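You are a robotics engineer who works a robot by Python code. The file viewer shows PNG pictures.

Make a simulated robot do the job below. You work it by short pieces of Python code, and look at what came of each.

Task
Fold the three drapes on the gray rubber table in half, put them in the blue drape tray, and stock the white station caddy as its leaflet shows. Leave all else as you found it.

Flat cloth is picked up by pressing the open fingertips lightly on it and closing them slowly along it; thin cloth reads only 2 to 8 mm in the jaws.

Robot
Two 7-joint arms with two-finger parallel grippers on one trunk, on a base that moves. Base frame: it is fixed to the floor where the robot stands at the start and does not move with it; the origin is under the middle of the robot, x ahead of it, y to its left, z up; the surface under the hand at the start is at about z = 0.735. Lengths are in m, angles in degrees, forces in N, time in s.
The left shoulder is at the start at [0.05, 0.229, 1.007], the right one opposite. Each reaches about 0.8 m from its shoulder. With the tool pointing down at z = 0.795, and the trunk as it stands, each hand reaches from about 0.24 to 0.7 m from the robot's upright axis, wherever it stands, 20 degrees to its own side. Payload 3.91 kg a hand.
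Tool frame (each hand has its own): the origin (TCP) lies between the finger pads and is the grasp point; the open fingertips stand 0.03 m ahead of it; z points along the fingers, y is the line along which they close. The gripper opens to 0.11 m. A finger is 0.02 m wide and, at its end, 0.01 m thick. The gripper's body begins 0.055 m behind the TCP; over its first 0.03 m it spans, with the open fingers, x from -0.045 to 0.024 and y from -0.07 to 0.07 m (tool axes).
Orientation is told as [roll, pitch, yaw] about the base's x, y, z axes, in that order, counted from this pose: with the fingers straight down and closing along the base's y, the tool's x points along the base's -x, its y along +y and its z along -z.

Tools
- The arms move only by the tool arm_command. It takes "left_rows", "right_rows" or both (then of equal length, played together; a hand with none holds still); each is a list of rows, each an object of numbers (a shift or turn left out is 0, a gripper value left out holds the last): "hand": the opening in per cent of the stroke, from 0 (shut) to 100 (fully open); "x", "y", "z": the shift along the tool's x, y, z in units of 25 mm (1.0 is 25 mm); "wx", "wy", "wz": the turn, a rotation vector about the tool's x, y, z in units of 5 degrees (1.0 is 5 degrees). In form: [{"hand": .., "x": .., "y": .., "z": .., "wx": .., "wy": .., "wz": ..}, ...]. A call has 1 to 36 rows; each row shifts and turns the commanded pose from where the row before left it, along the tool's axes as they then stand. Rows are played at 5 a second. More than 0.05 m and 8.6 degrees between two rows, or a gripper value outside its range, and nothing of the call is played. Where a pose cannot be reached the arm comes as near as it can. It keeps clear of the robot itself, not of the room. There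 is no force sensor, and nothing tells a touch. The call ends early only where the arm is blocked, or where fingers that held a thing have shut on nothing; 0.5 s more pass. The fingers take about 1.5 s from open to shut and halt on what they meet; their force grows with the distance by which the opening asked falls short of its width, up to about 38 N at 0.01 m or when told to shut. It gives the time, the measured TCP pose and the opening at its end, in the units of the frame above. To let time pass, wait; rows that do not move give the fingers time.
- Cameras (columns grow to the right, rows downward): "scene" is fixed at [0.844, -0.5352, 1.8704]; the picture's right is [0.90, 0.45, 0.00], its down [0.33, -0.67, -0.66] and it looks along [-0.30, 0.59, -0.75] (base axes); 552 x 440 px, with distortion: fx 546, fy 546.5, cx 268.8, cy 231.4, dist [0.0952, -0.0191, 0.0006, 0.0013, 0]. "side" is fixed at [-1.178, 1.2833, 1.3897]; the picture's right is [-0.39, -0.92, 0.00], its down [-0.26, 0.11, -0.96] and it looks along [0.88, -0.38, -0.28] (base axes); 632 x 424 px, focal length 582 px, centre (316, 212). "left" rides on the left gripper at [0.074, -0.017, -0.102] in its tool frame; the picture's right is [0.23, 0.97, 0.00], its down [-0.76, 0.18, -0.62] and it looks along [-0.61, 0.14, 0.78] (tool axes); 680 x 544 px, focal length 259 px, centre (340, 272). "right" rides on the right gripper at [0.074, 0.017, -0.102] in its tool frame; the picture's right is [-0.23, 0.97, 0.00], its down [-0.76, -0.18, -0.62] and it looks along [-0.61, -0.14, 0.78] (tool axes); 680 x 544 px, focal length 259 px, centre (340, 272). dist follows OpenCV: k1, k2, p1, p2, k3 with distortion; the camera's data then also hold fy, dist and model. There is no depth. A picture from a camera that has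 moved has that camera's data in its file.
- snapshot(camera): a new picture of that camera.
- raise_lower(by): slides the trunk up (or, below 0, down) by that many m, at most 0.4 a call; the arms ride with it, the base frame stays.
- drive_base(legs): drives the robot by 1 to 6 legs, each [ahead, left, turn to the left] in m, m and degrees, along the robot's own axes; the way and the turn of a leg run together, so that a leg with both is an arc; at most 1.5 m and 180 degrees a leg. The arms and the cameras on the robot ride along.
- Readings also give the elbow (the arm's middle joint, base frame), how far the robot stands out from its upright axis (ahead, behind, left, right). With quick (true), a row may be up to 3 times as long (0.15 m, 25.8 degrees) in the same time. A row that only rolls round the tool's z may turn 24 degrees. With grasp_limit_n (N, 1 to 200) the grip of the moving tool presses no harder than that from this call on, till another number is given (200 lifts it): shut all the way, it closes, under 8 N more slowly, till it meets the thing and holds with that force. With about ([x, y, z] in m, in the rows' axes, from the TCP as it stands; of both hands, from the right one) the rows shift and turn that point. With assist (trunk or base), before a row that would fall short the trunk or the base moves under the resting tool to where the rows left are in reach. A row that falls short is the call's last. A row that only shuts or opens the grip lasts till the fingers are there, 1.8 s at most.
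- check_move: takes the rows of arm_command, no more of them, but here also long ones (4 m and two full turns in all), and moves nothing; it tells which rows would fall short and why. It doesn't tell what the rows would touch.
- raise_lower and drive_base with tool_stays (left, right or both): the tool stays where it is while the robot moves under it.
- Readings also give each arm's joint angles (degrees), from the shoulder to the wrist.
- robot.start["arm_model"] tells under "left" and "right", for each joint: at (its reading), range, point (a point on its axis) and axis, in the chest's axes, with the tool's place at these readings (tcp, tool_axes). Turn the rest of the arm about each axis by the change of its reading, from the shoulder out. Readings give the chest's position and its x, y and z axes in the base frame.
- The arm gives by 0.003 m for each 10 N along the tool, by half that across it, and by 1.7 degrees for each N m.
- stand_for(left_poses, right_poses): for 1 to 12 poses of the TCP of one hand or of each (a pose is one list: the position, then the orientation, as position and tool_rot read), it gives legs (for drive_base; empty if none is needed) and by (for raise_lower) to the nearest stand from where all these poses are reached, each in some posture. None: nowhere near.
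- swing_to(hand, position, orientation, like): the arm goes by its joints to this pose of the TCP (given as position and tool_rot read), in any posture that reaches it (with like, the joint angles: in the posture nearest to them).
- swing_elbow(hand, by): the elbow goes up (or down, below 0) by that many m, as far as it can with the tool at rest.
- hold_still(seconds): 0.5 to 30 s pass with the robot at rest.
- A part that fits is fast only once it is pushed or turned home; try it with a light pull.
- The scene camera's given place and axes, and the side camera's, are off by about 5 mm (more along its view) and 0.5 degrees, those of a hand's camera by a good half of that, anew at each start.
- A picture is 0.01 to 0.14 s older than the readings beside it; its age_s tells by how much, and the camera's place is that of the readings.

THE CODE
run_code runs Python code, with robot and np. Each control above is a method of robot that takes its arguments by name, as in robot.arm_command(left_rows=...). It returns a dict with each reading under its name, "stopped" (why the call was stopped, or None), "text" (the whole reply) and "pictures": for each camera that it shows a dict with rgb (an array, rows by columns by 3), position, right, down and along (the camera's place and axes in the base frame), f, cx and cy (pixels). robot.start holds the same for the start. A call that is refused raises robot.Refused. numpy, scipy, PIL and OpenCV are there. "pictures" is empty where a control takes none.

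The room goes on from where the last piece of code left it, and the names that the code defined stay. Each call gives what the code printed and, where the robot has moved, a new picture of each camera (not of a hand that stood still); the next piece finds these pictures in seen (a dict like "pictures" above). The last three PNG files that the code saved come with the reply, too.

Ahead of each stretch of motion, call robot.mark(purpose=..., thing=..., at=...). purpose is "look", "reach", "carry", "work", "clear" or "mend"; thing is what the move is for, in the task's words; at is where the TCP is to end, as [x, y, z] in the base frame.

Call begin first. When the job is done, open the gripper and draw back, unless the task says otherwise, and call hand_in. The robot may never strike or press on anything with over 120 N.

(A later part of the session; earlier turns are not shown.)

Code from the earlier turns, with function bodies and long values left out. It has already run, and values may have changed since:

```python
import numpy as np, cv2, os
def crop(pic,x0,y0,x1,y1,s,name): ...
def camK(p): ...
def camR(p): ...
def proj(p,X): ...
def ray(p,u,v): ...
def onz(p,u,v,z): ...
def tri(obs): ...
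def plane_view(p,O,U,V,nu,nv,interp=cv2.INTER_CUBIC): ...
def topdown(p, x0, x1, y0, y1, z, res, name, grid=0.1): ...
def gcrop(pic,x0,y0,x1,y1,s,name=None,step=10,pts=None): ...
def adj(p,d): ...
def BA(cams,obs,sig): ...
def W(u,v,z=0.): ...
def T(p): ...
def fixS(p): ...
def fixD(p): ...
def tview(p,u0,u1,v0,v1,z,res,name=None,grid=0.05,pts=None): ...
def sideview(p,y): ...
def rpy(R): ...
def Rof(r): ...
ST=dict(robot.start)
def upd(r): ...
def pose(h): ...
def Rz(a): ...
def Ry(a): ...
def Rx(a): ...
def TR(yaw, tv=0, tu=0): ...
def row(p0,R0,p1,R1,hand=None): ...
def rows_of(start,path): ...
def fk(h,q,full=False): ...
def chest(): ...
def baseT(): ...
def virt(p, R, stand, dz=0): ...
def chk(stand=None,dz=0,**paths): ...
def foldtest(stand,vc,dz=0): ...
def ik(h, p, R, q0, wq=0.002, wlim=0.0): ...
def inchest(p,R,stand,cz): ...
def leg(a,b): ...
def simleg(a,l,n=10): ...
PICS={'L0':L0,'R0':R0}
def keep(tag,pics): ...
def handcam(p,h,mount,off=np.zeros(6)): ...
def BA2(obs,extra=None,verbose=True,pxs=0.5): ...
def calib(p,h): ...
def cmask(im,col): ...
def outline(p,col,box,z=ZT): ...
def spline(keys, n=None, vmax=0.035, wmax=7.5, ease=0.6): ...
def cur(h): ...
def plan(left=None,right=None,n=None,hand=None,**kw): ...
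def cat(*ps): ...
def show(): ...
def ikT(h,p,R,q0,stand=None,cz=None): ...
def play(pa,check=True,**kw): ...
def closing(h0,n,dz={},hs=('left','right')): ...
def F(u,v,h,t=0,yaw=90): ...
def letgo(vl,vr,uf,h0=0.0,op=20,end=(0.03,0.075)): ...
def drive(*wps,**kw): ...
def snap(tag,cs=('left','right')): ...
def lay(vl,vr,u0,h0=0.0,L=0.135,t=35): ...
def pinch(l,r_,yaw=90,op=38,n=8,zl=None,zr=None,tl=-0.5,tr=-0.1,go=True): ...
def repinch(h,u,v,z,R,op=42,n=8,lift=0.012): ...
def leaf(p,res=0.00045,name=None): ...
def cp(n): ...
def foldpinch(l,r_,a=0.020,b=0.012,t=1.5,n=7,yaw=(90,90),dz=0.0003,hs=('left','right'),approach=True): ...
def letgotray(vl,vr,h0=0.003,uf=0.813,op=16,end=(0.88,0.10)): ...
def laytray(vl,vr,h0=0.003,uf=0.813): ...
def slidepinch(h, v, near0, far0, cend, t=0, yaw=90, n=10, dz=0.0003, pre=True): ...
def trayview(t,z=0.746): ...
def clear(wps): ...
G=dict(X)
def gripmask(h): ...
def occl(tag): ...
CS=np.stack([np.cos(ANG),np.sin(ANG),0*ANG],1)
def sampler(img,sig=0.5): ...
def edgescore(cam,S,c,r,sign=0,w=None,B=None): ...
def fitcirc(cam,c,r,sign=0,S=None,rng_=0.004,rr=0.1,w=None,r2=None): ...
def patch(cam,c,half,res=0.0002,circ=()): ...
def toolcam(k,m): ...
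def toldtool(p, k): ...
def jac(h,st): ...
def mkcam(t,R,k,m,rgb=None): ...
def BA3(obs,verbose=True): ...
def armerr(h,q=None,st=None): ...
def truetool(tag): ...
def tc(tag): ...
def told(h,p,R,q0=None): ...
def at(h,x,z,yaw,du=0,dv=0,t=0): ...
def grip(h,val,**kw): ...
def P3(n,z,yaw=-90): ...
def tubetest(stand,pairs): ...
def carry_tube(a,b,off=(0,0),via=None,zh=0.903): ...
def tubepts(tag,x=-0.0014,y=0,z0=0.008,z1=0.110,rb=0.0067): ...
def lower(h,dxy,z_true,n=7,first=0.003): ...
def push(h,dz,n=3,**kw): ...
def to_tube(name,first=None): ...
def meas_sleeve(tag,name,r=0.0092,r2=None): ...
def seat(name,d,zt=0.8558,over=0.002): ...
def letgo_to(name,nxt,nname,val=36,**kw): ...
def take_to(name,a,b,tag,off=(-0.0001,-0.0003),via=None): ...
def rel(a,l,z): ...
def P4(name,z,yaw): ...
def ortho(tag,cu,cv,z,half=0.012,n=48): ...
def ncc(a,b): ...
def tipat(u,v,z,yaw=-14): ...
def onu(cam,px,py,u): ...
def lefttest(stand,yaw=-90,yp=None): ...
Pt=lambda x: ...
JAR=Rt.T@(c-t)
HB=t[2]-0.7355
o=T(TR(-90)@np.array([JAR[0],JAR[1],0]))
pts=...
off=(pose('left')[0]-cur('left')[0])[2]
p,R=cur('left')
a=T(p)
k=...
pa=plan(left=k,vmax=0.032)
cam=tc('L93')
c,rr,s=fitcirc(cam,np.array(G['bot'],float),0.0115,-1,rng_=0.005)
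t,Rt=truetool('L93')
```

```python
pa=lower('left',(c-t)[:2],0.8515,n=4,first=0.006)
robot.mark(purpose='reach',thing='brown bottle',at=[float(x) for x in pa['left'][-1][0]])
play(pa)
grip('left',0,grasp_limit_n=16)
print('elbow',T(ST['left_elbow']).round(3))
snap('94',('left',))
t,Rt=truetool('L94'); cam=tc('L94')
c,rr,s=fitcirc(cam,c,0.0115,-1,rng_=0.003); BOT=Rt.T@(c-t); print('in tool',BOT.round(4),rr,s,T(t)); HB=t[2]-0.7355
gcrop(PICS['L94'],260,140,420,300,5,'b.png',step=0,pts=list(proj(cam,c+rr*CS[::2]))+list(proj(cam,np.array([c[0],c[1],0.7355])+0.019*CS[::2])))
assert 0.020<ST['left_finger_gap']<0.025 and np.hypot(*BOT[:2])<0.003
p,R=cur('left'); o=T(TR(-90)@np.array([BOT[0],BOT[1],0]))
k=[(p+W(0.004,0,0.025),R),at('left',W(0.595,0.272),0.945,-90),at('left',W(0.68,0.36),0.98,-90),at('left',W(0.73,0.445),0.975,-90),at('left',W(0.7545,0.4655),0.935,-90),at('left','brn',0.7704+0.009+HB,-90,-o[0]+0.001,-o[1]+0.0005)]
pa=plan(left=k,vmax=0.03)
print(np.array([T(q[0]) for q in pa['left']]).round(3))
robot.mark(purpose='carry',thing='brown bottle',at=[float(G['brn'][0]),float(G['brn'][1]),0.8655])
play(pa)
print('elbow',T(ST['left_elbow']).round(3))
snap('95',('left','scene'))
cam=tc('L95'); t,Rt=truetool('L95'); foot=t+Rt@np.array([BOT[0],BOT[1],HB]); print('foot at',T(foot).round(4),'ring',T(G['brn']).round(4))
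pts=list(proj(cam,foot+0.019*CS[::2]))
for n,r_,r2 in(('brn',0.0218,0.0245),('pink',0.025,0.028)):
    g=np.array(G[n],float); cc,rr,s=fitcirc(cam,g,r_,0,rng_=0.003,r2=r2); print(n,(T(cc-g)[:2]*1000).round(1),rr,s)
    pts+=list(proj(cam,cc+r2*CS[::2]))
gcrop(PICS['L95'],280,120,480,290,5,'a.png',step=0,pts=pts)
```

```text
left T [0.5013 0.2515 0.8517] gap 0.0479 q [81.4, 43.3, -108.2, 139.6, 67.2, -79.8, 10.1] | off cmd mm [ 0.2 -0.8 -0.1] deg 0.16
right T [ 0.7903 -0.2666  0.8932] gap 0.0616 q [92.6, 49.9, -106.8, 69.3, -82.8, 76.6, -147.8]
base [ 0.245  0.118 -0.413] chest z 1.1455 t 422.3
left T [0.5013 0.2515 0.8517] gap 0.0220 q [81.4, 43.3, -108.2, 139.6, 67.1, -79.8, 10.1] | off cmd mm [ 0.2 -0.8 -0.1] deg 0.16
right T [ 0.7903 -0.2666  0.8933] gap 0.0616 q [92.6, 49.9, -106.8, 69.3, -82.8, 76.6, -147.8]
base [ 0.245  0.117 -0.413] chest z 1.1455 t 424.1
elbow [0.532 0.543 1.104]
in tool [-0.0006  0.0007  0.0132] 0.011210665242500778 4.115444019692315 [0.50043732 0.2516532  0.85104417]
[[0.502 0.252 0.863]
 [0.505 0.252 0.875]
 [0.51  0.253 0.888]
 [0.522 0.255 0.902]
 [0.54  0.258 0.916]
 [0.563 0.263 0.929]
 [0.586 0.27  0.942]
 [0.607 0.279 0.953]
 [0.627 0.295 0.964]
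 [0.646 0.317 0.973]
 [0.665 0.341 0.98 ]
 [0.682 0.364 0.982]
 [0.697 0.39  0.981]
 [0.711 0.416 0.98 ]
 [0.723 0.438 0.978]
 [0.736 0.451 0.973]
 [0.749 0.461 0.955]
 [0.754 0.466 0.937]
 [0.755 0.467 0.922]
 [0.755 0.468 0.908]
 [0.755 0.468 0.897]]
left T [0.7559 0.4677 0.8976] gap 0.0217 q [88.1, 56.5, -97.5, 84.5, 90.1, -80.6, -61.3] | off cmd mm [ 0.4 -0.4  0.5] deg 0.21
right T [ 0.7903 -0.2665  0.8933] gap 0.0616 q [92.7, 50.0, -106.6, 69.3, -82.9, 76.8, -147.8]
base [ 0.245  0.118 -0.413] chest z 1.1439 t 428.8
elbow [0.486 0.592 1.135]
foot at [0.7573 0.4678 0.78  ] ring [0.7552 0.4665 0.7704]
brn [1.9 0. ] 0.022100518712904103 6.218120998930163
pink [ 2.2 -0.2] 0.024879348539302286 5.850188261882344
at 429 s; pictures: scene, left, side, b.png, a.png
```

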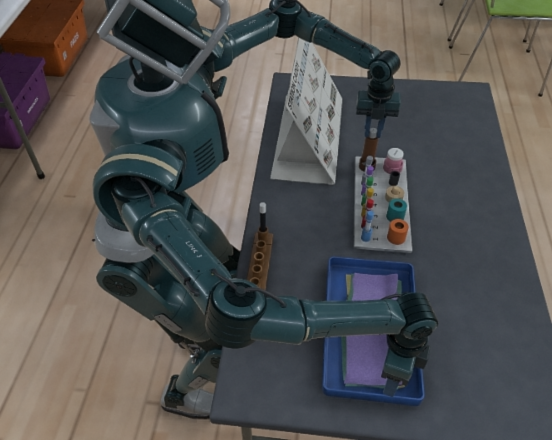

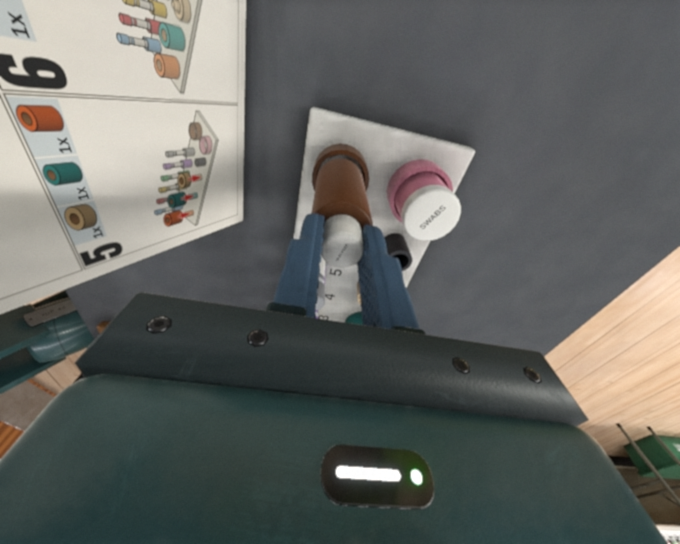

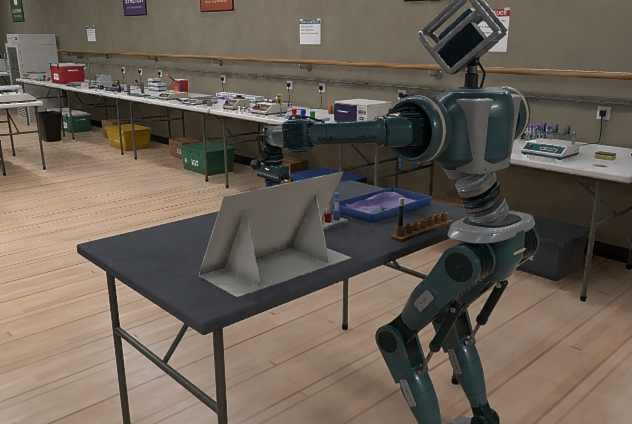

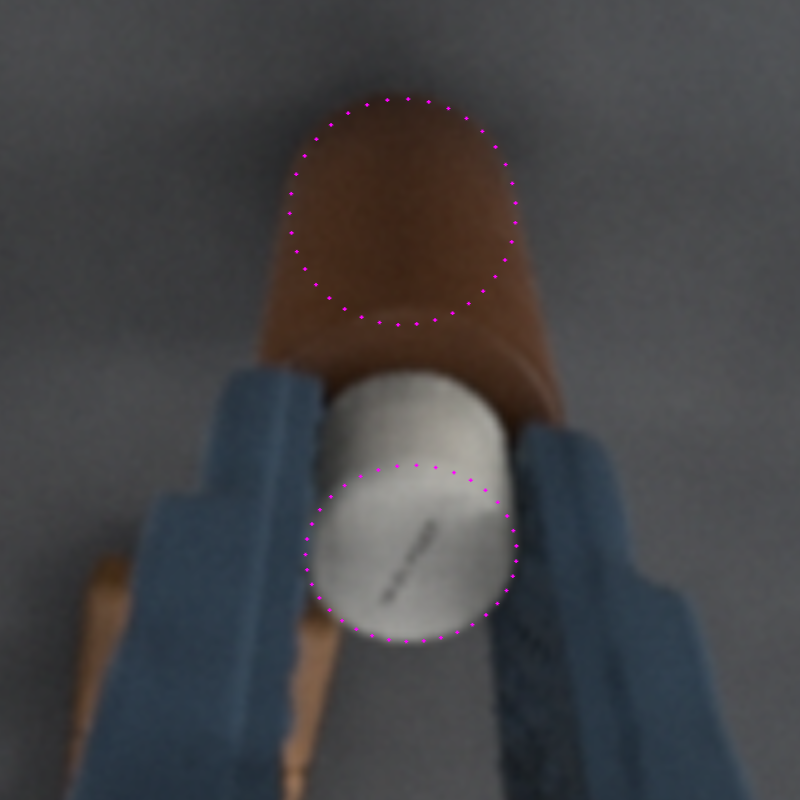

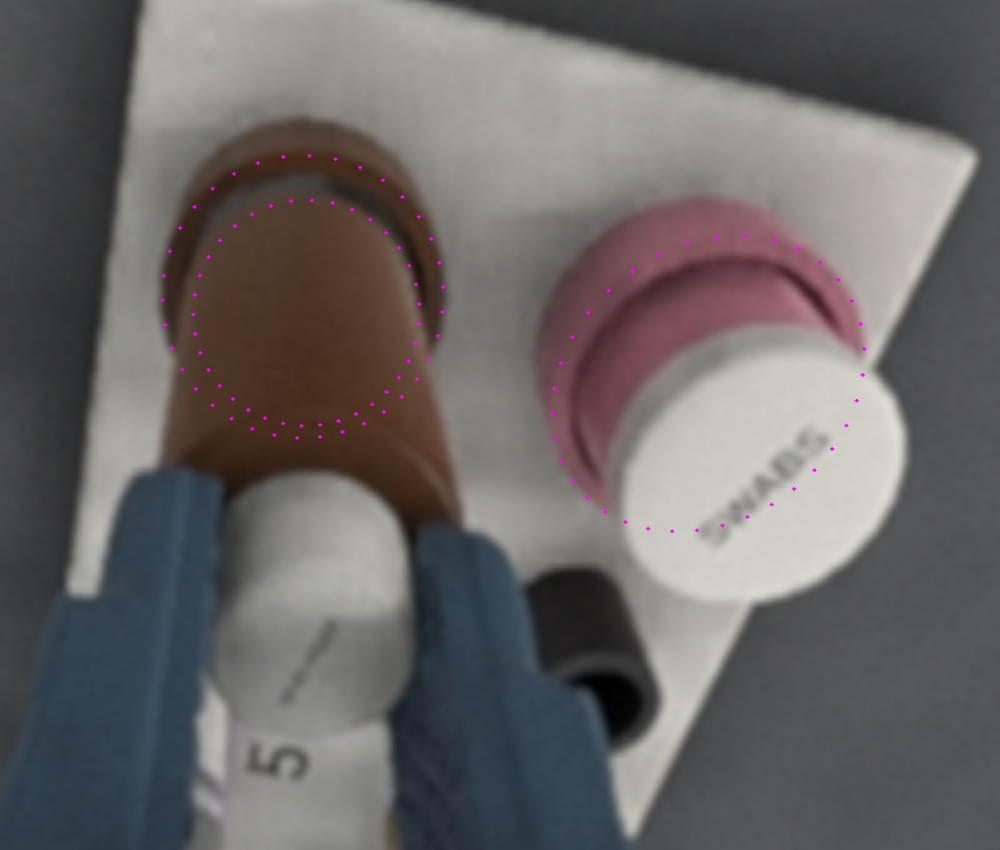

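```python
pa=lower('left',W(0.0005,-0.0014)[:2],0.7495+HB-0.002,n=5,first=0.003)
robot.mark(purpose='carry',thing='brown bottle',at=[float(x) for x in pa['left'][-1][0]])
play(pa)
off=(pose('left')[0]-cur('left')[0])[2]
snap('96',('left','scene'))
cam=tc('L96'); t,Rt=truetool('L96'); print(T(t),'foot z',t[2]-HB,off,'elbow',T(ST['left_elbow']).round(3))
c=t+Rt@BOT
gcrop(PICS['L96'],260,140,420,300,5,'a.png',step=0,pts=list(proj(cam,c+0.0112*CS[::2])))
if off<0.004:
    robot.mark(purpose='clear',thing='brown bottle',at=[float(x) for x in cur('left')[0]])
    grip('left',36)
```

```text
left T [0.7564 0.4656 0.8672] gap 0.0220 q [85.7, 55.2, -99.8, 83.0, 89.4, -76.3, -61.3] | off cmd mm [ 0.4 -1.1  2.6] deg 0.18
right T [ 0.7902 -0.2667  0.8934] gap 0.0616 q [92.6, 50.0, -106.7, 69.3, -82.9, 76.7, -147.8]
base [ 0.244  0.117 -0.413] chest z 1.145 t 430.2
[0.75640711 0.46674722 0.8651622 ] foot z 0.7496180325713773 0.0026227531651911162 elbow [0.49  0.588 1.127]
left T [0.7564 0.4655 0.8662] gap 0.0399 q [85.6, 55.1, -99.8, 82.9, 89.3, -76.2, -61.3] | off cmd mm [ 0.4 -1.2  1.6] deg 0.18
right T [ 0.7902 -0.2667  0.8932] gap 0.0616 q [92.6, 50.0, -106.7, 69.3, -82.9, 76.7, -147.8]
base [ 0.245  0.117 -0.413] chest z 1.145 t 431.2
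at 431 s; pictures: scene, left, side, a.png
```

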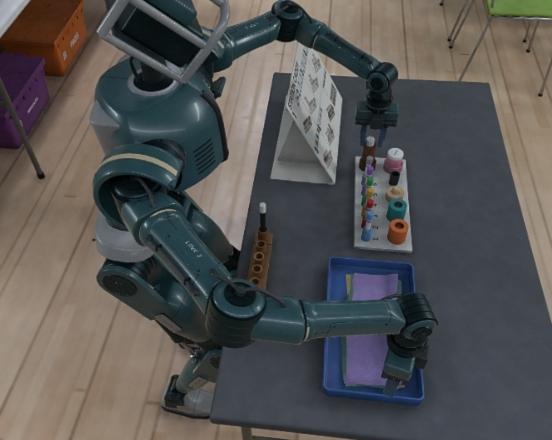

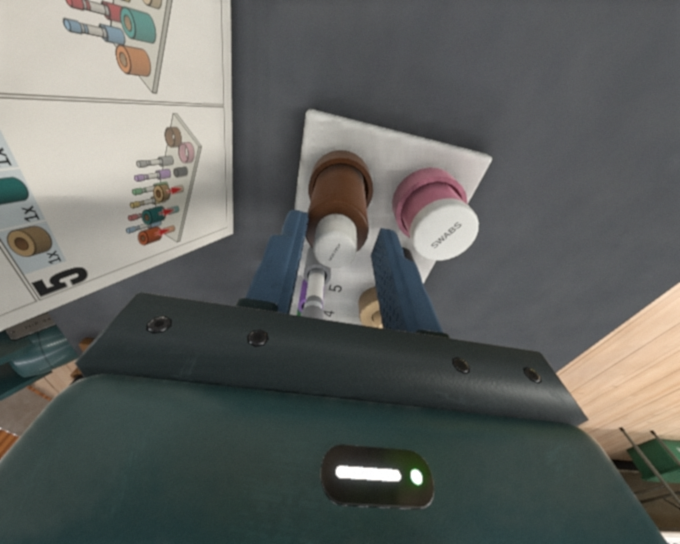

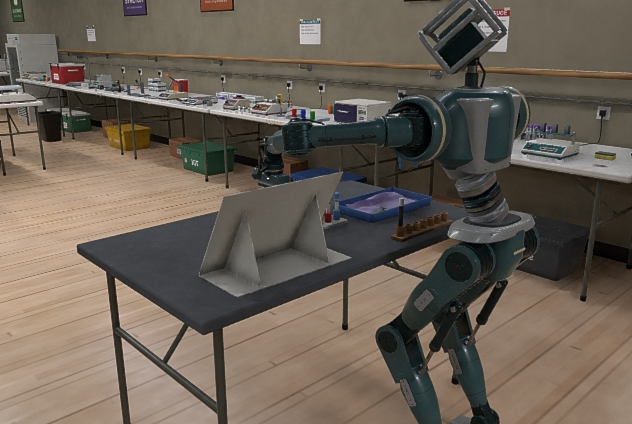

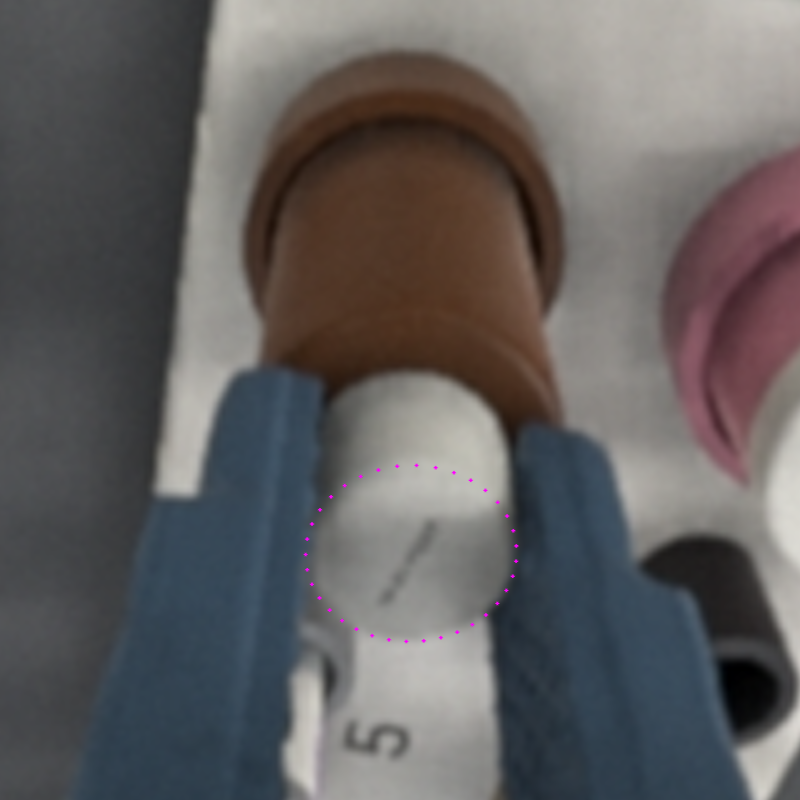

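```python
p,R=cur('left')
robot.mark(purpose='clear',thing='brown bottle',at=[float(x) for x in p+[0,0,0.04]])
play({'left':[(p+[0,0,z],R,None) for z in (0.002,0.005,0.012,0.026,0.040)]})
snap('97',('left','scene'))
cam=tc('L97'); t,Rt=truetool('L97')
g=np.array(G['brn'],float); ring,rr,s=fitcirc(cam,g,0.0218,0,rng_=0.003,r2=0.0245)
top,r2_,s2=fitcirc(cam,np.array([ring[0],ring[1],0.852]),0.0113,-1,rng_=0.006)
print('ring',T(ring).round(4),'cap',T(top).round(4),r2_,s2)
gcrop(PICS['L97'],270,110,470,290,5,'a.png',step=0,pts=list(proj(cam,top+r2_*CS[::2]))+list(proj(cam,ring+0.0245*CS[::2])))
```

```text
left T [0.7557 0.4662 0.9054] gap 0.0399 q [89.1, 56.5, -97.7, 84.9, 90.4, -81.3, -61.0] | off cmd mm [-0.3 -0.4  0.8] deg 0.18
right T [ 0.7903 -0.2666  0.8933] gap 0.0616 q [92.6, 50.0, -106.7, 69.3, -82.9, 76.7, -147.8]
base [ 0.245  0.118 -0.419] chest z 1.1449 t 432.5
ring [0.7572 0.4668 0.7704] cap [0.7568 0.4666 0.852 ] 0.011458645995374116 3.924427278281968
at 433 s; pictures: scene, left, side, a.png
```

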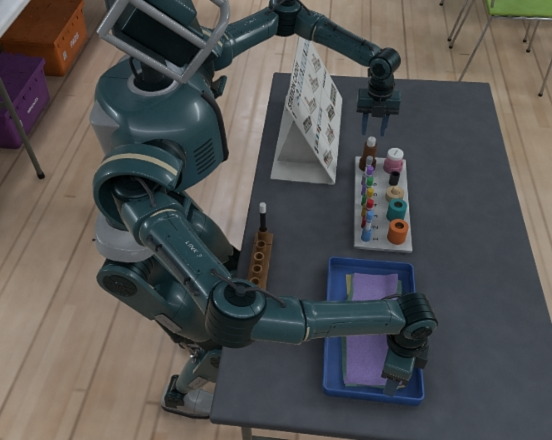

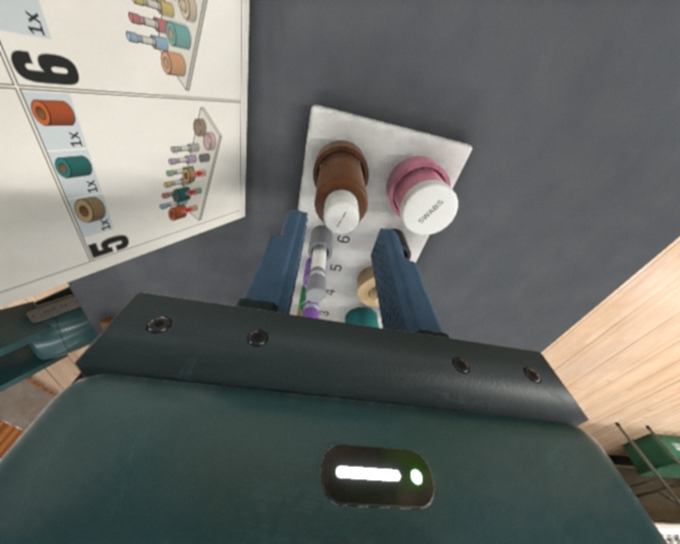

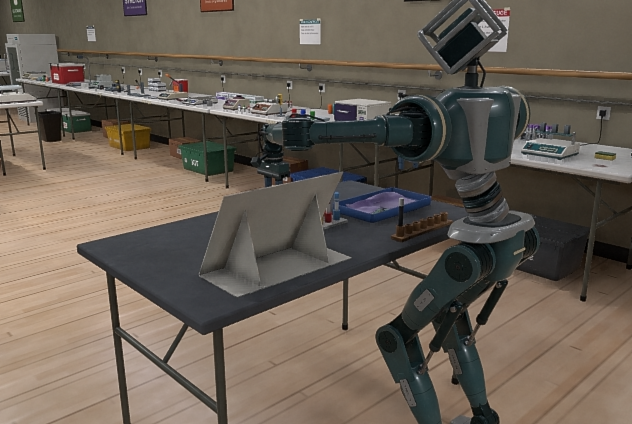

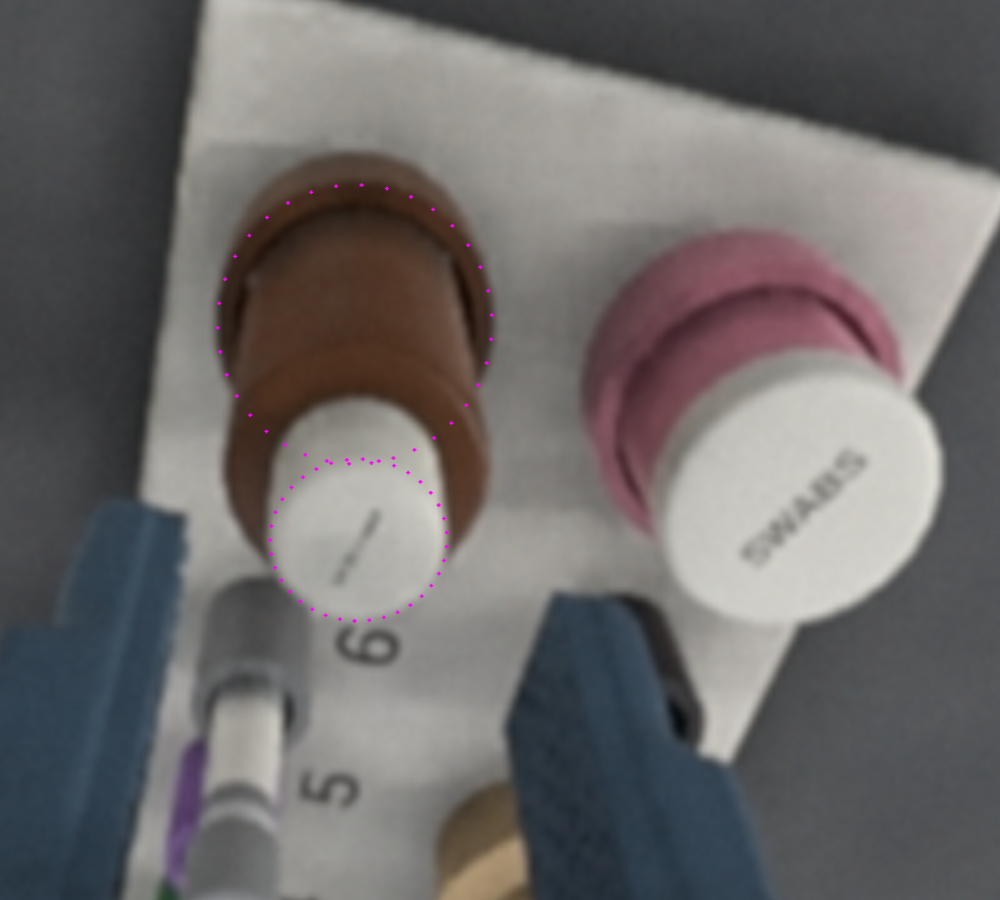

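```python
k=[at('left',W(0.725,0.385),0.928,-90),at('left',W(0.63,0.245),0.94,-90),at('left',W(0.52,0.165),0.936,-90),at('left','mk',0.918,-90,0,0.0008)]
pa=plan(left=k,vmax=0.034)
print(np.array([T(q[0]) for q in pa['left']]).round(3))
robot.mark(purpose='reach',thing='marker',at=[float(G['mk'][0]),float(G['mk'][1]),0.8846])
play(pa)
print('elbow',T(ST['left_elbow']).round(3))
snap('98',('left','scene'))
cam=tc('L98'); c,rr,s=fitcirc(cam,np.array(G['mk'],float),0.0078,-1,rng_=0.005)
t,Rt=truetool('L98'); print(T(c).round(4),rr,s,'tool',T(t).round(4),'in tool',(Rt.T@(c-t)).round(4))
gcrop(PICS['L98'],270,120,410,270,6,'a.png',step=0,pts=list(proj(cam,c+rr*CS[::4]))+list(proj(cam,np.array([c[0],c[1],0.784])+0.0102*CS[::4])))
gcrop(PICS['R63'],280,90,380,230,7,'b.png',step=0)
```

```text
[[0.753 0.456 0.909]
 [0.748 0.441 0.914]
 [0.741 0.424 0.921]
 [0.733 0.403 0.927]
 [0.723 0.381 0.931]
 [0.709 0.356 0.934]
 [0.694 0.329 0.937]
 [0.676 0.301 0.939]
 [0.656 0.275 0.941]
 [0.635 0.251 0.942]
 [0.612 0.229 0.941]
 [0.588 0.208 0.941]
 [0.564 0.19  0.94 ]
 [0.542 0.177 0.939]
 [0.522 0.167 0.937]
 [0.506 0.16  0.933]
 [0.492 0.156 0.925]
 [0.481 0.154 0.919]]
left T [0.4818 0.1524 0.9195] gap 0.0399 q [90.2, 19.1, -98.5, 134.9, 84.1, -84.3, 26.7] | off cmd mm [ 0.5 -1.2  0.6] deg 0.16
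right T [ 0.7903 -0.2666  0.8933] gap 0.0616 q [93.0, 49.9, -107.4, 69.3, -82.5, 76.4, -147.9]
base [ 0.245  0.117 -0.413] chest z 1.1451 t 436.5
elbow [0.596 0.427 1.143]
[0.4816 0.1519 0.8766] 0.007899729843890178 4.5950531860857335 tool [0.4811 0.1525 0.9187] in tool [-0.0006  0.0003  0.0421]
at 437 s; pictures: scene, left, side, a.png, b.png
```

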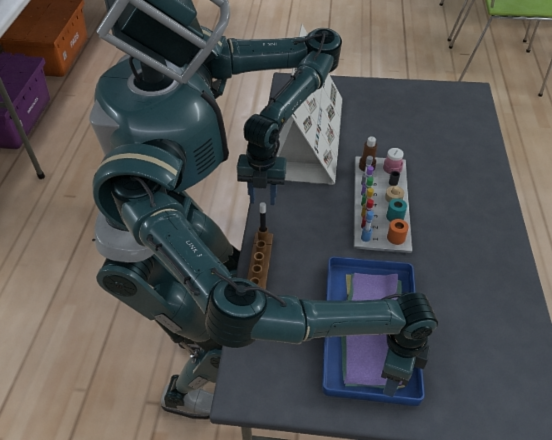

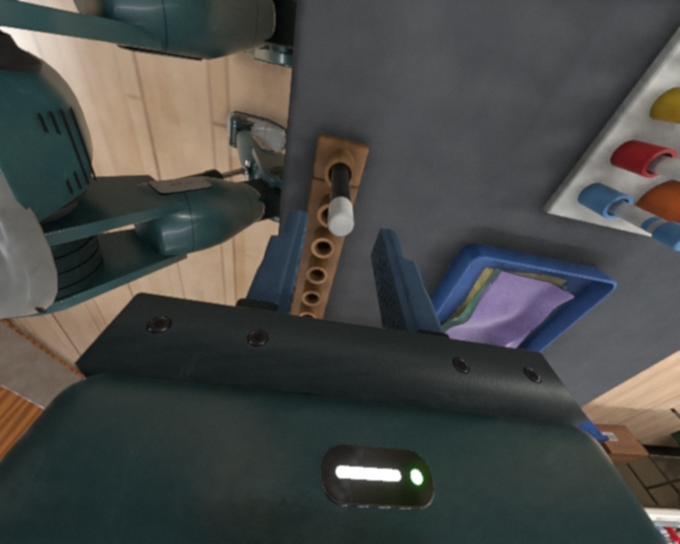

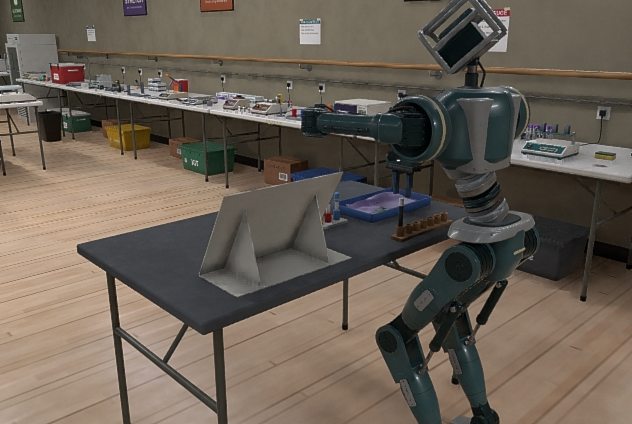

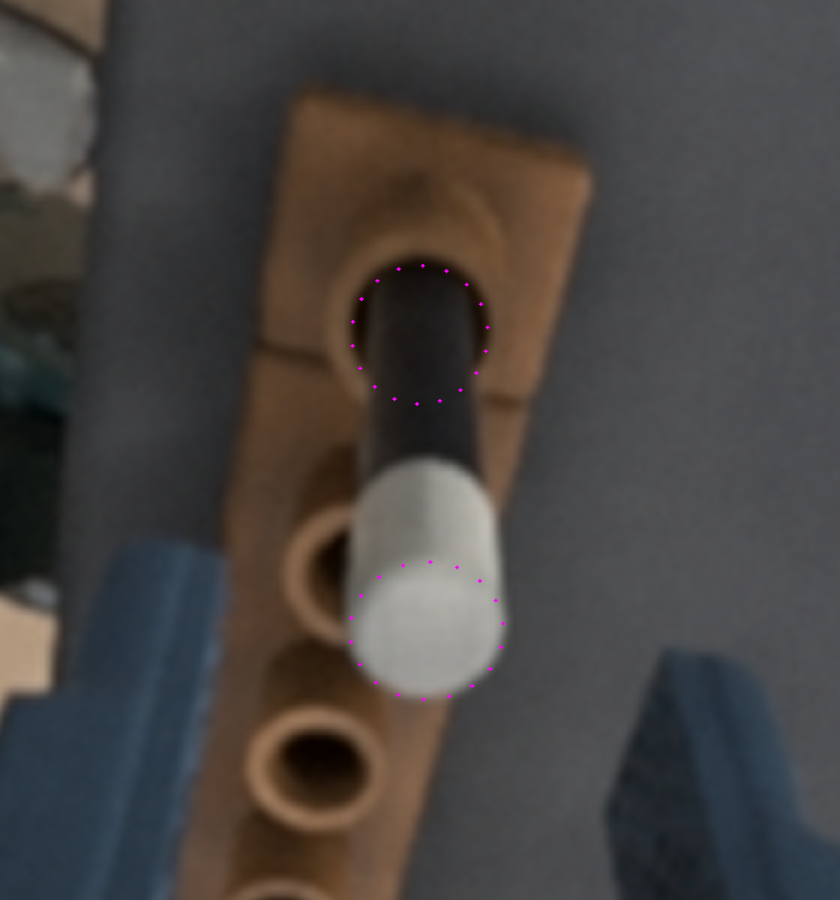

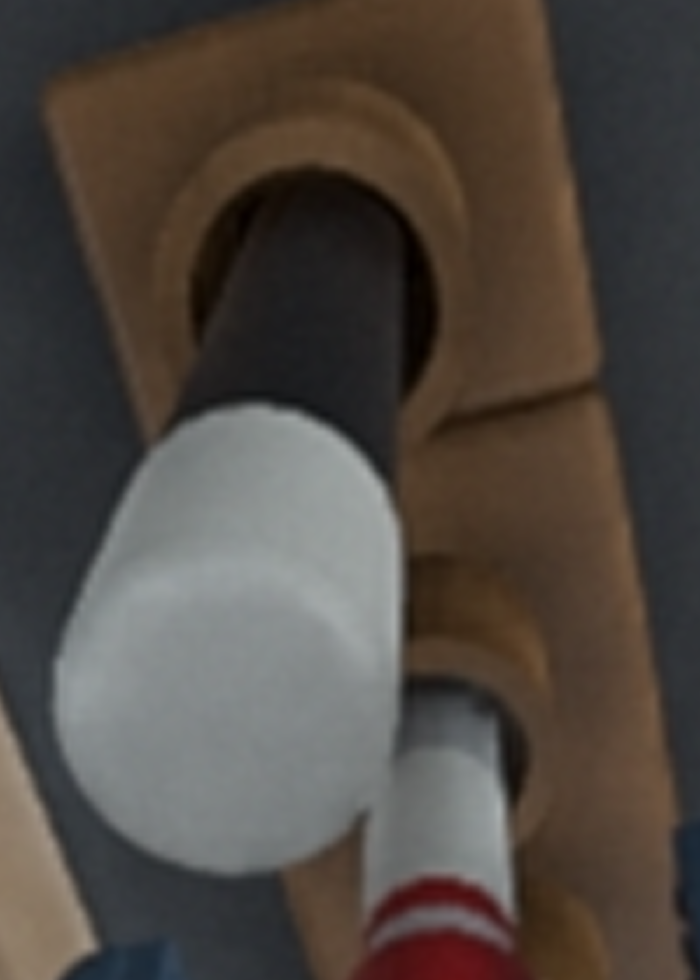

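```python
pa=lower('left',(c-t)[:2],0.8846,n=4,first=0.006)
robot.mark(purpose='reach',thing='marker',at=[float(x) for x in pa['left'][-1][0]])
play(pa)
grip('left',0,grasp_limit_n=14)
snap('99',('left',))
t,Rt=truetool('L99'); cam=tc('L99')
c,rr,s=fitcirc(cam,c,0.0079,-1,rng_=0.003); MK=Rt.T@(c-t); print('in tool',MK.round(4),rr,s,T(t)); HB=t[2]-0.7495
gcrop(PICS['L99'],270,140,410,290,6,'b.png',step=0,pts=list(proj(cam,c+rr*CS[::4]))+list(proj(cam,np.array([c[0],c[1],0.784])+0.0102*CS[::4])))
assert 0.013<ST['left_finger_gap']<0.018 and np.hypot(*MK[:2])<0.003
p,R=cur('left'); o=T(TR(-90)@np.array([MK[0],MK[1],0]))
k=[(p+[0,0,0.044],R),at('left',W(0.55,0.19),0.975,-90),at('left',W(0.68,0.29),1.0,-90),at('left',W(0.79,0.375),0.998,-90),at('left',W(0.829,0.402),0.96,-90),at('left','blk',0.784+0.009+HB,-90,-o[0]+0.0015,-o[1]+0.0003)]
pa=plan(left=k,vmax=0.032)
print(np.array([T(q[0]) for q in pa['left']]).round(3))
robot.mark(purpose='carry',thing='marker',at=[float(G['blk'][0]),float(G['blk'][1]),0.8846])
play(pa)
snap('100',('left','scene','side'))
cam=tc('L100'); t,Rt=truetool('L100'); foot=t+Rt@np.array([MK[0],MK[1],HB]); print('foot at',T(foot).round(4),'sleeve',T(G['blk']).round(4))
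pts=list(proj(cam,foot+0.0075*CS[::4]))
for n,r_,r2 in(('brn',0.0218,0.0245),('pink',0.025,0.028),('blk',0.0102,0.0135)):
    g=np.array(G[n],float); cc,rr,s=fitcirc(cam,g,r_,0,rng_=0.003,r2=r2); print(n,(T(cc-g)[:2]*1000).round(1),rr,s)
    pts+=list(proj(cam,cc+r2*CS[::4]))
gcrop(PICS['L100'],270,80,420,280,5.5,'a.png',step=0,pts=pts)
```

```text
left T [0.4825 0.1517 0.8854] gap 0.0399 q [87.3, 18.5, -103.8, 133.4, 77.9, -81.6, 26.8] | off cmd mm [ 0.7 -1.3  0.6] deg 0.26
right T [ 0.7903 -0.2667  0.8933] gap 0.0616 q [93.0, 49.9, -107.4, 69.3, -82.5, 76.5, -147.9]
base [ 0.245  0.118 -0.413] chest z 1.1444 t 437.9
left T [0.4826 0.1518 0.8853] gap 0.0148 q [87.3, 18.5, -103.8, 133.4, 77.8, -81.6, 26.8] | off cmd mm [ 0.8 -1.2  0.5] deg 0.26
right T [ 0.7903 -0.2666  0.8932] gap 0.0616 q [93.0, 49.9, -107.4, 69.3, -82.5, 76.5, -147.9]
base [ 0.245  0.118 -0.413] chest z 1.1444 t 440.2
in tool [0.0003 0.0005 0.0078] 0.007891817804390506 3.149948632592676 [0.48160759 0.15184779 0.88444361]
[[0.482 0.153 0.897]
 [0.482 0.153 0.912]
 [0.482 0.153 0.927]
 [0.486 0.155 0.94 ]
 [0.501 0.163 0.954]
 [0.523 0.175 0.966]
 [0.548 0.19  0.976]
 [0.569 0.204 0.982]
 [0.592 0.221 0.989]
 [0.616 0.239 0.995]
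 [0.64  0.259 0.999]
 [0.665 0.279 1.001]
 [0.689 0.298 1.002]
 [0.714 0.317 1.002]
 [0.738 0.336 1.002]
 [0.76  0.354 1.001]
 [0.78  0.369 1.001]
 [0.798 0.381 0.998]
 [0.815 0.393 0.985]
 [0.826 0.401 0.97 ]
 [0.83  0.403 0.956]
 [0.831 0.404 0.942]
 [0.832 0.404 0.93 ]]
left T [0.8319 0.4039 0.9313] gap 0.0148 q [88.9, 38.0, -92.9, 63.9, 90.9, -86.2, -63.5] | off cmd mm [ 0.1 -0.4  0.9] deg 0.17
right T [ 0.7903 -0.2666  0.8932] gap 0.0616 q [92.9, 49.9, -107.4, 69.3, -82.5, 76.4, -147.9]
base [ 0.245  0.118 -0.413] chest z 1.1459 t 445.2
foot at [0.8334 0.4051 0.794 ] sleeve [0.831  0.4038 0.7839]
brn [1.6 0.6] 0.021954477114239066 6.493506087644627
pink [ 2.5 -0.2] 0.02511165412597105 6.4931584536249165
blk [1.4 0.4] 0.009889955775163608 7.896831580166581
at 445 s; pictures: scene, left, side, b.png, a.png
```

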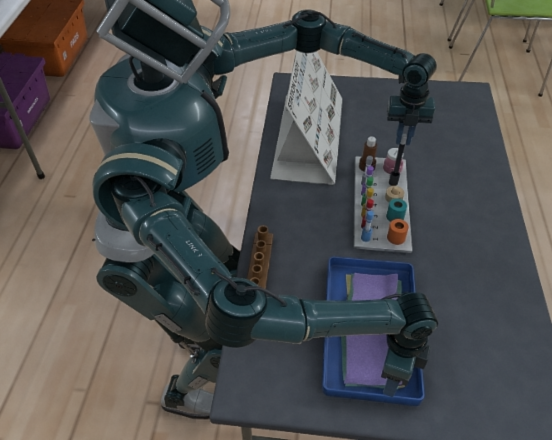

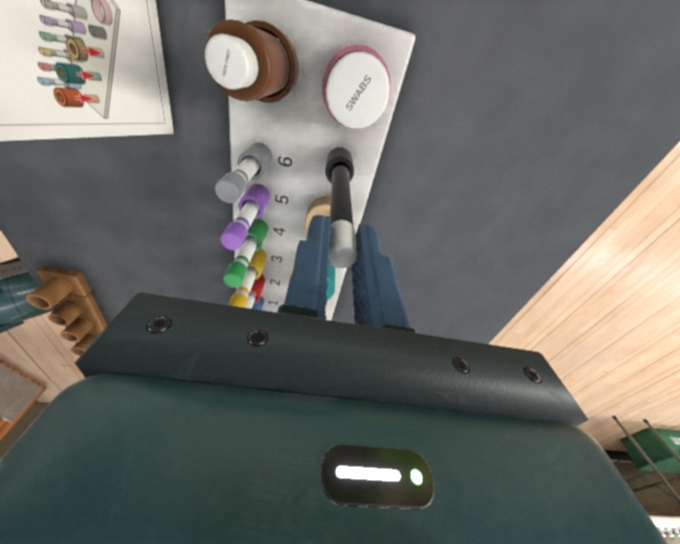

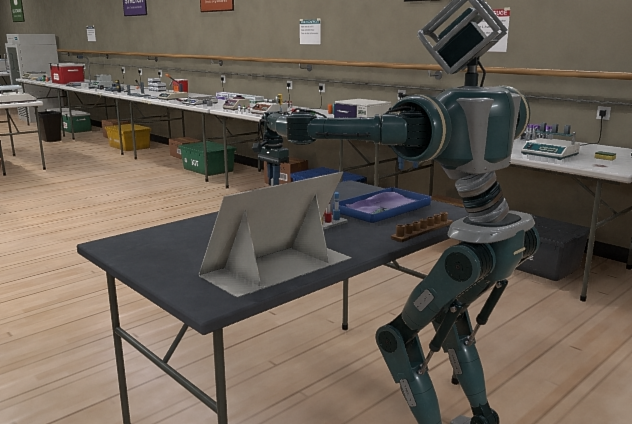

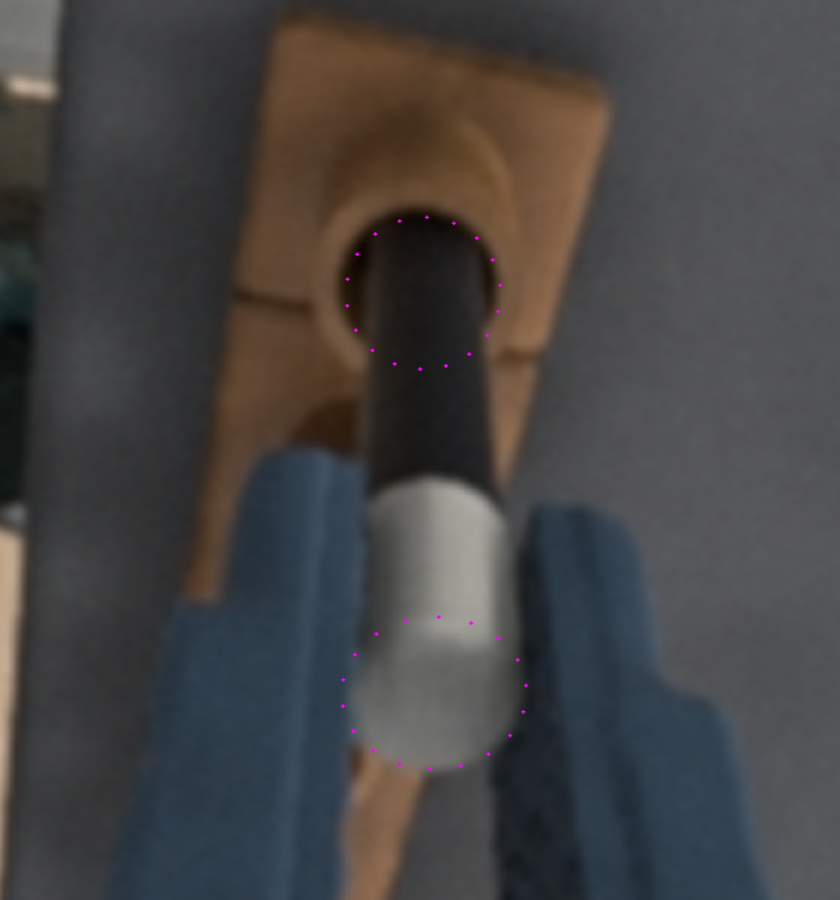

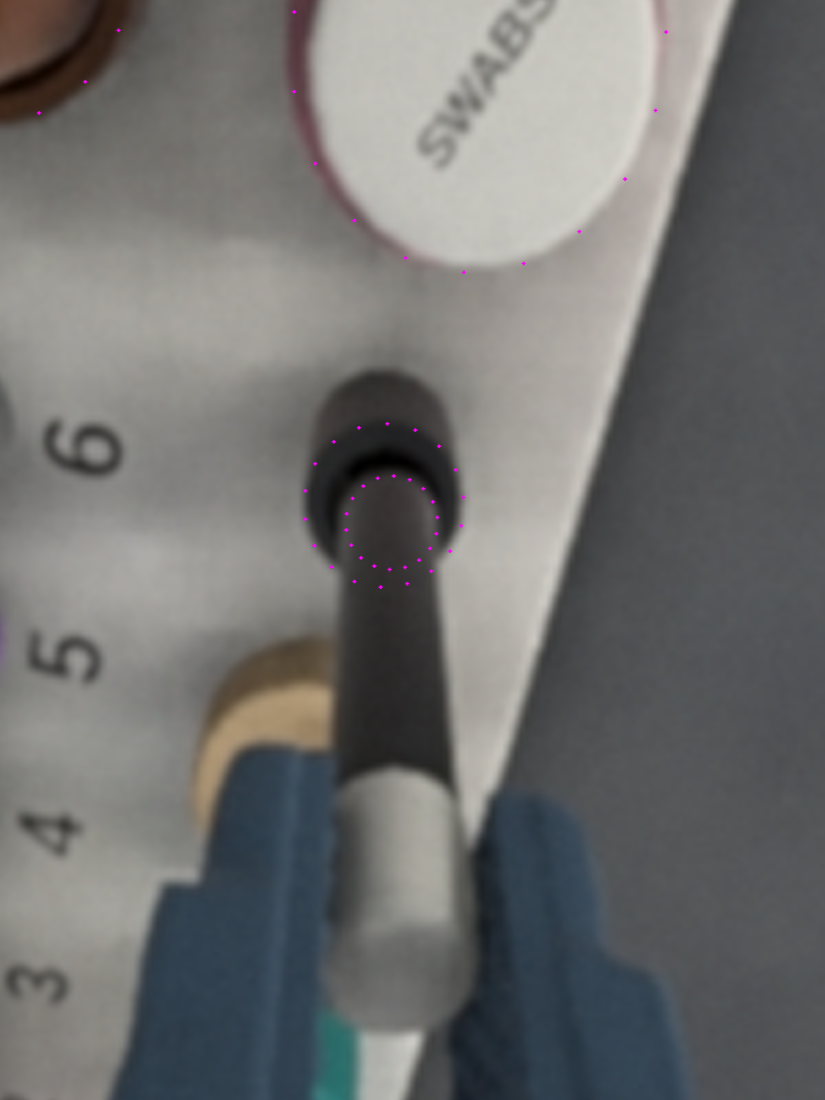

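```python
pa=lower('left',W(-0.0004,-0.0012)[:2],0.7495+HB-0.002,n=6,first=0.003)
robot.mark(purpose='carry',thing='marker',at=[float(x) for x in pa['left'][-1][0]])
play(pa)
off=(pose('left')[0]-cur('left')[0])[2]
snap('101',('left','scene'))
cam=tc('L101'); t,Rt=truetool('L101'); print(T(t),'foot z',t[2]-HB,off)
c=t+Rt@MK
gcrop(PICS['L101'],270,130,410,290,6,'a.png',step=0,pts=list(proj(cam,c+0.0079*CS[::4])))
if off<0.004:
    robot.mark(purpose='clear',thing='marker',at=[float(x) for x in cur('left')[0]])
    grip('left',36)
```

```text
left T [0.8316 0.402  0.8871] gap 0.0148 q [84.2, 37.1, -93.0, 62.4, 89.0, -81.9, -63.8] | off cmd mm [ 0.1 -1.1  3.2] deg 0.27
right T [ 0.7902 -0.2667  0.8935] gap 0.0616 q [92.9, 49.9, -107.4, 69.3, -82.5, 76.4, -147.9]
base [ 0.244  0.117 -0.413] chest z 1.146 t 446.7
[0.8316512  0.40285153 0.88477794] foot z 0.7498343237404409 0.0031757069455612408
left T [0.8316 0.4027 0.8847] gap 0.0395 q [84.0, 37.1, -93.0, 62.5, 88.9, -81.7, -63.8] | off cmd mm [ 0.2 -0.4  0.8] deg 0.27
right T [ 0.7903 -0.2666  0.8932] gap 0.0616 q [92.9, 49.9, -107.4, 69.3, -82.5, 76.4, -147.9]
base [ 0.245  0.118 -0.413] chest z 1.1459 t 447.5
at 448 s; pictures: scene, left, side, a.png
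```

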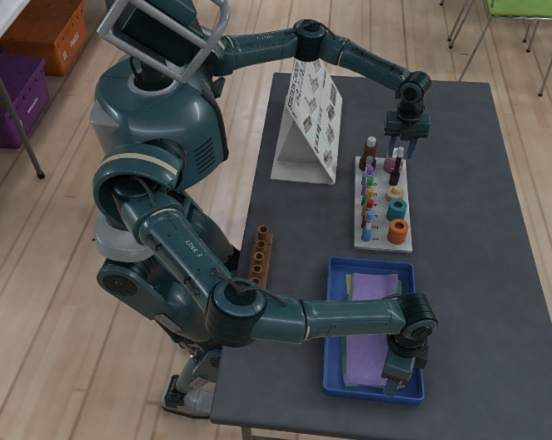

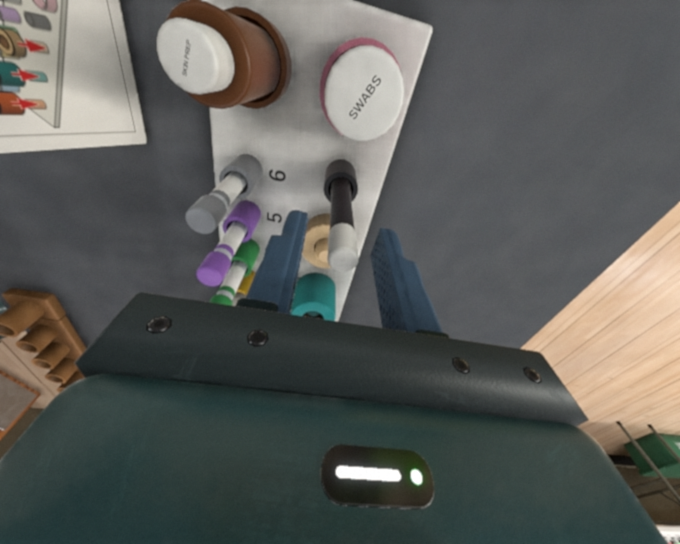

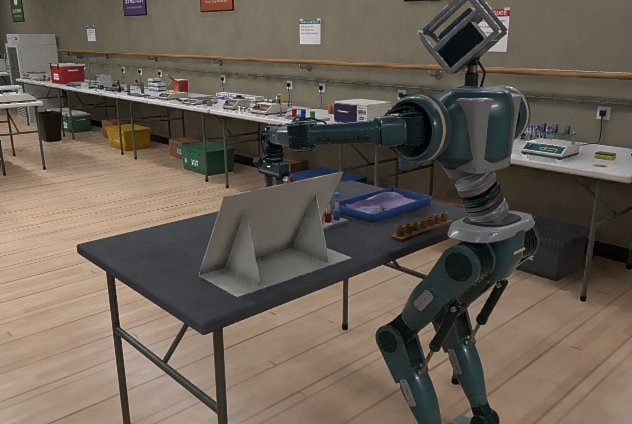

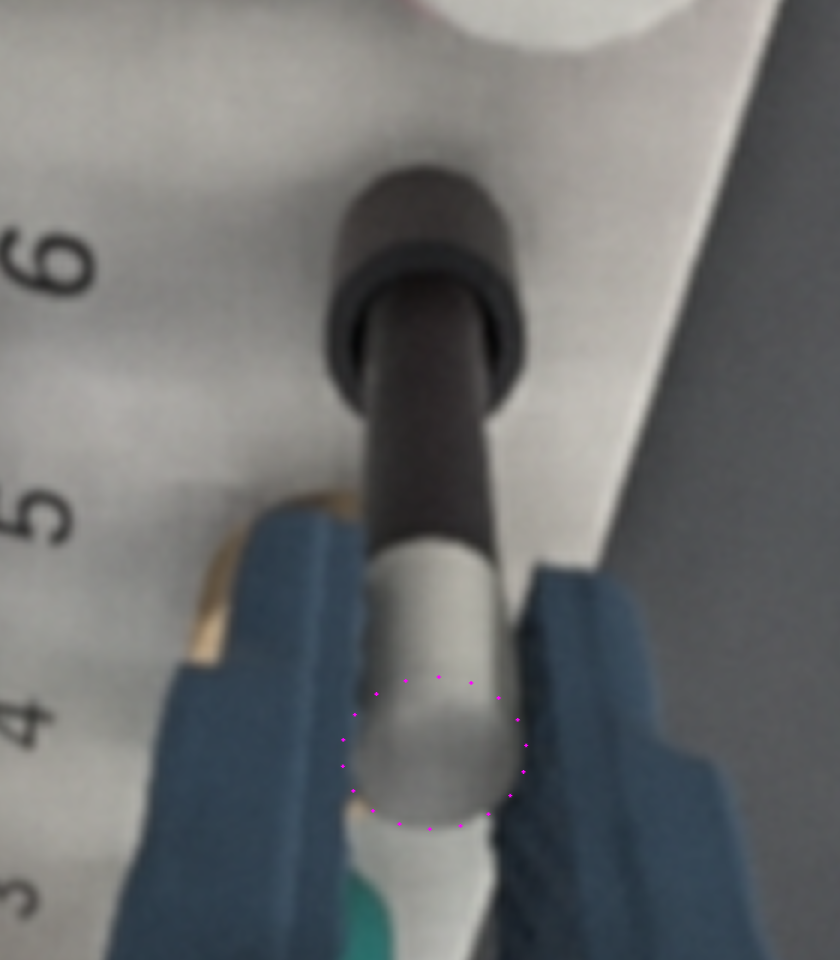

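```python
p,R=cur('left'); pr,Rr=cur('right')
kl=[(p+[0,0,0.05],R),(W(0.79,0.37,0.99),R),(W(0.66,0.27,1.06),R)]
kr=[(pr+W(-0.02,0,0.03),Rr),(W(0.55,-0.29,1.02),Rr)]
pa=plan(left=kl,right=kr,vmax=0.03)
for h in pa: pa[h]=[(q[0],q[1],100 if i==6 else None) for i,q in enumerate(pa[h])]
print(np.array([T(q[0]) for q in pa['left']]).round(3))
robot.mark(purpose='clear',thing='marker',at=[float(x) for x in kl[-1][0]])
play(pa)
snap('102',('left','right','scene','side'))
gcrop(PICS['S102'],330,120,440,265,7,'a.png',step=0)
gcrop(PICS['L102'],330,0,560,290,3.6,'b.png',step=0)
gcrop(PICS['S102'],310,240,440,415,6,'c.png',step=0)
```

```text
[[0.831 0.403 0.896]
 [0.831 0.403 0.912]
 [0.831 0.403 0.931]
 [0.827 0.4   0.95 ]
 [0.812 0.387 0.97 ]
 [0.792 0.372 0.988]
 [0.774 0.358 1.003]
 [0.755 0.343 1.018]
 [0.735 0.327 1.031]
 [0.716 0.313 1.041]
 [0.698 0.299 1.049]
 [0.682 0.287 1.055]
 [0.669 0.277 1.058]
 [0.66  0.27  1.06 ]]
left T [0.6601 0.2689 1.0609] gap 0.1098 q [103.5, 42.3, -86.8, 109.3, 103.5, -97.9, -21.1] | off cmd mm [ 0.1 -1.1  0.9] deg 0.28
right T [ 0.55   -0.2899  1.0195] gap 0.1098 q [110.8, 94.6, -96.4, 124.8, -83.1, 102.2, -135.2] | off cmd mm [-0.   0.1 -0.5] deg 0.36
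base [ 0.245  0.118 -0.413] chest z 1.1455 t 451.2
at 451 s; pictures: scene, right, left, side, a.png, b.png, c.png
```

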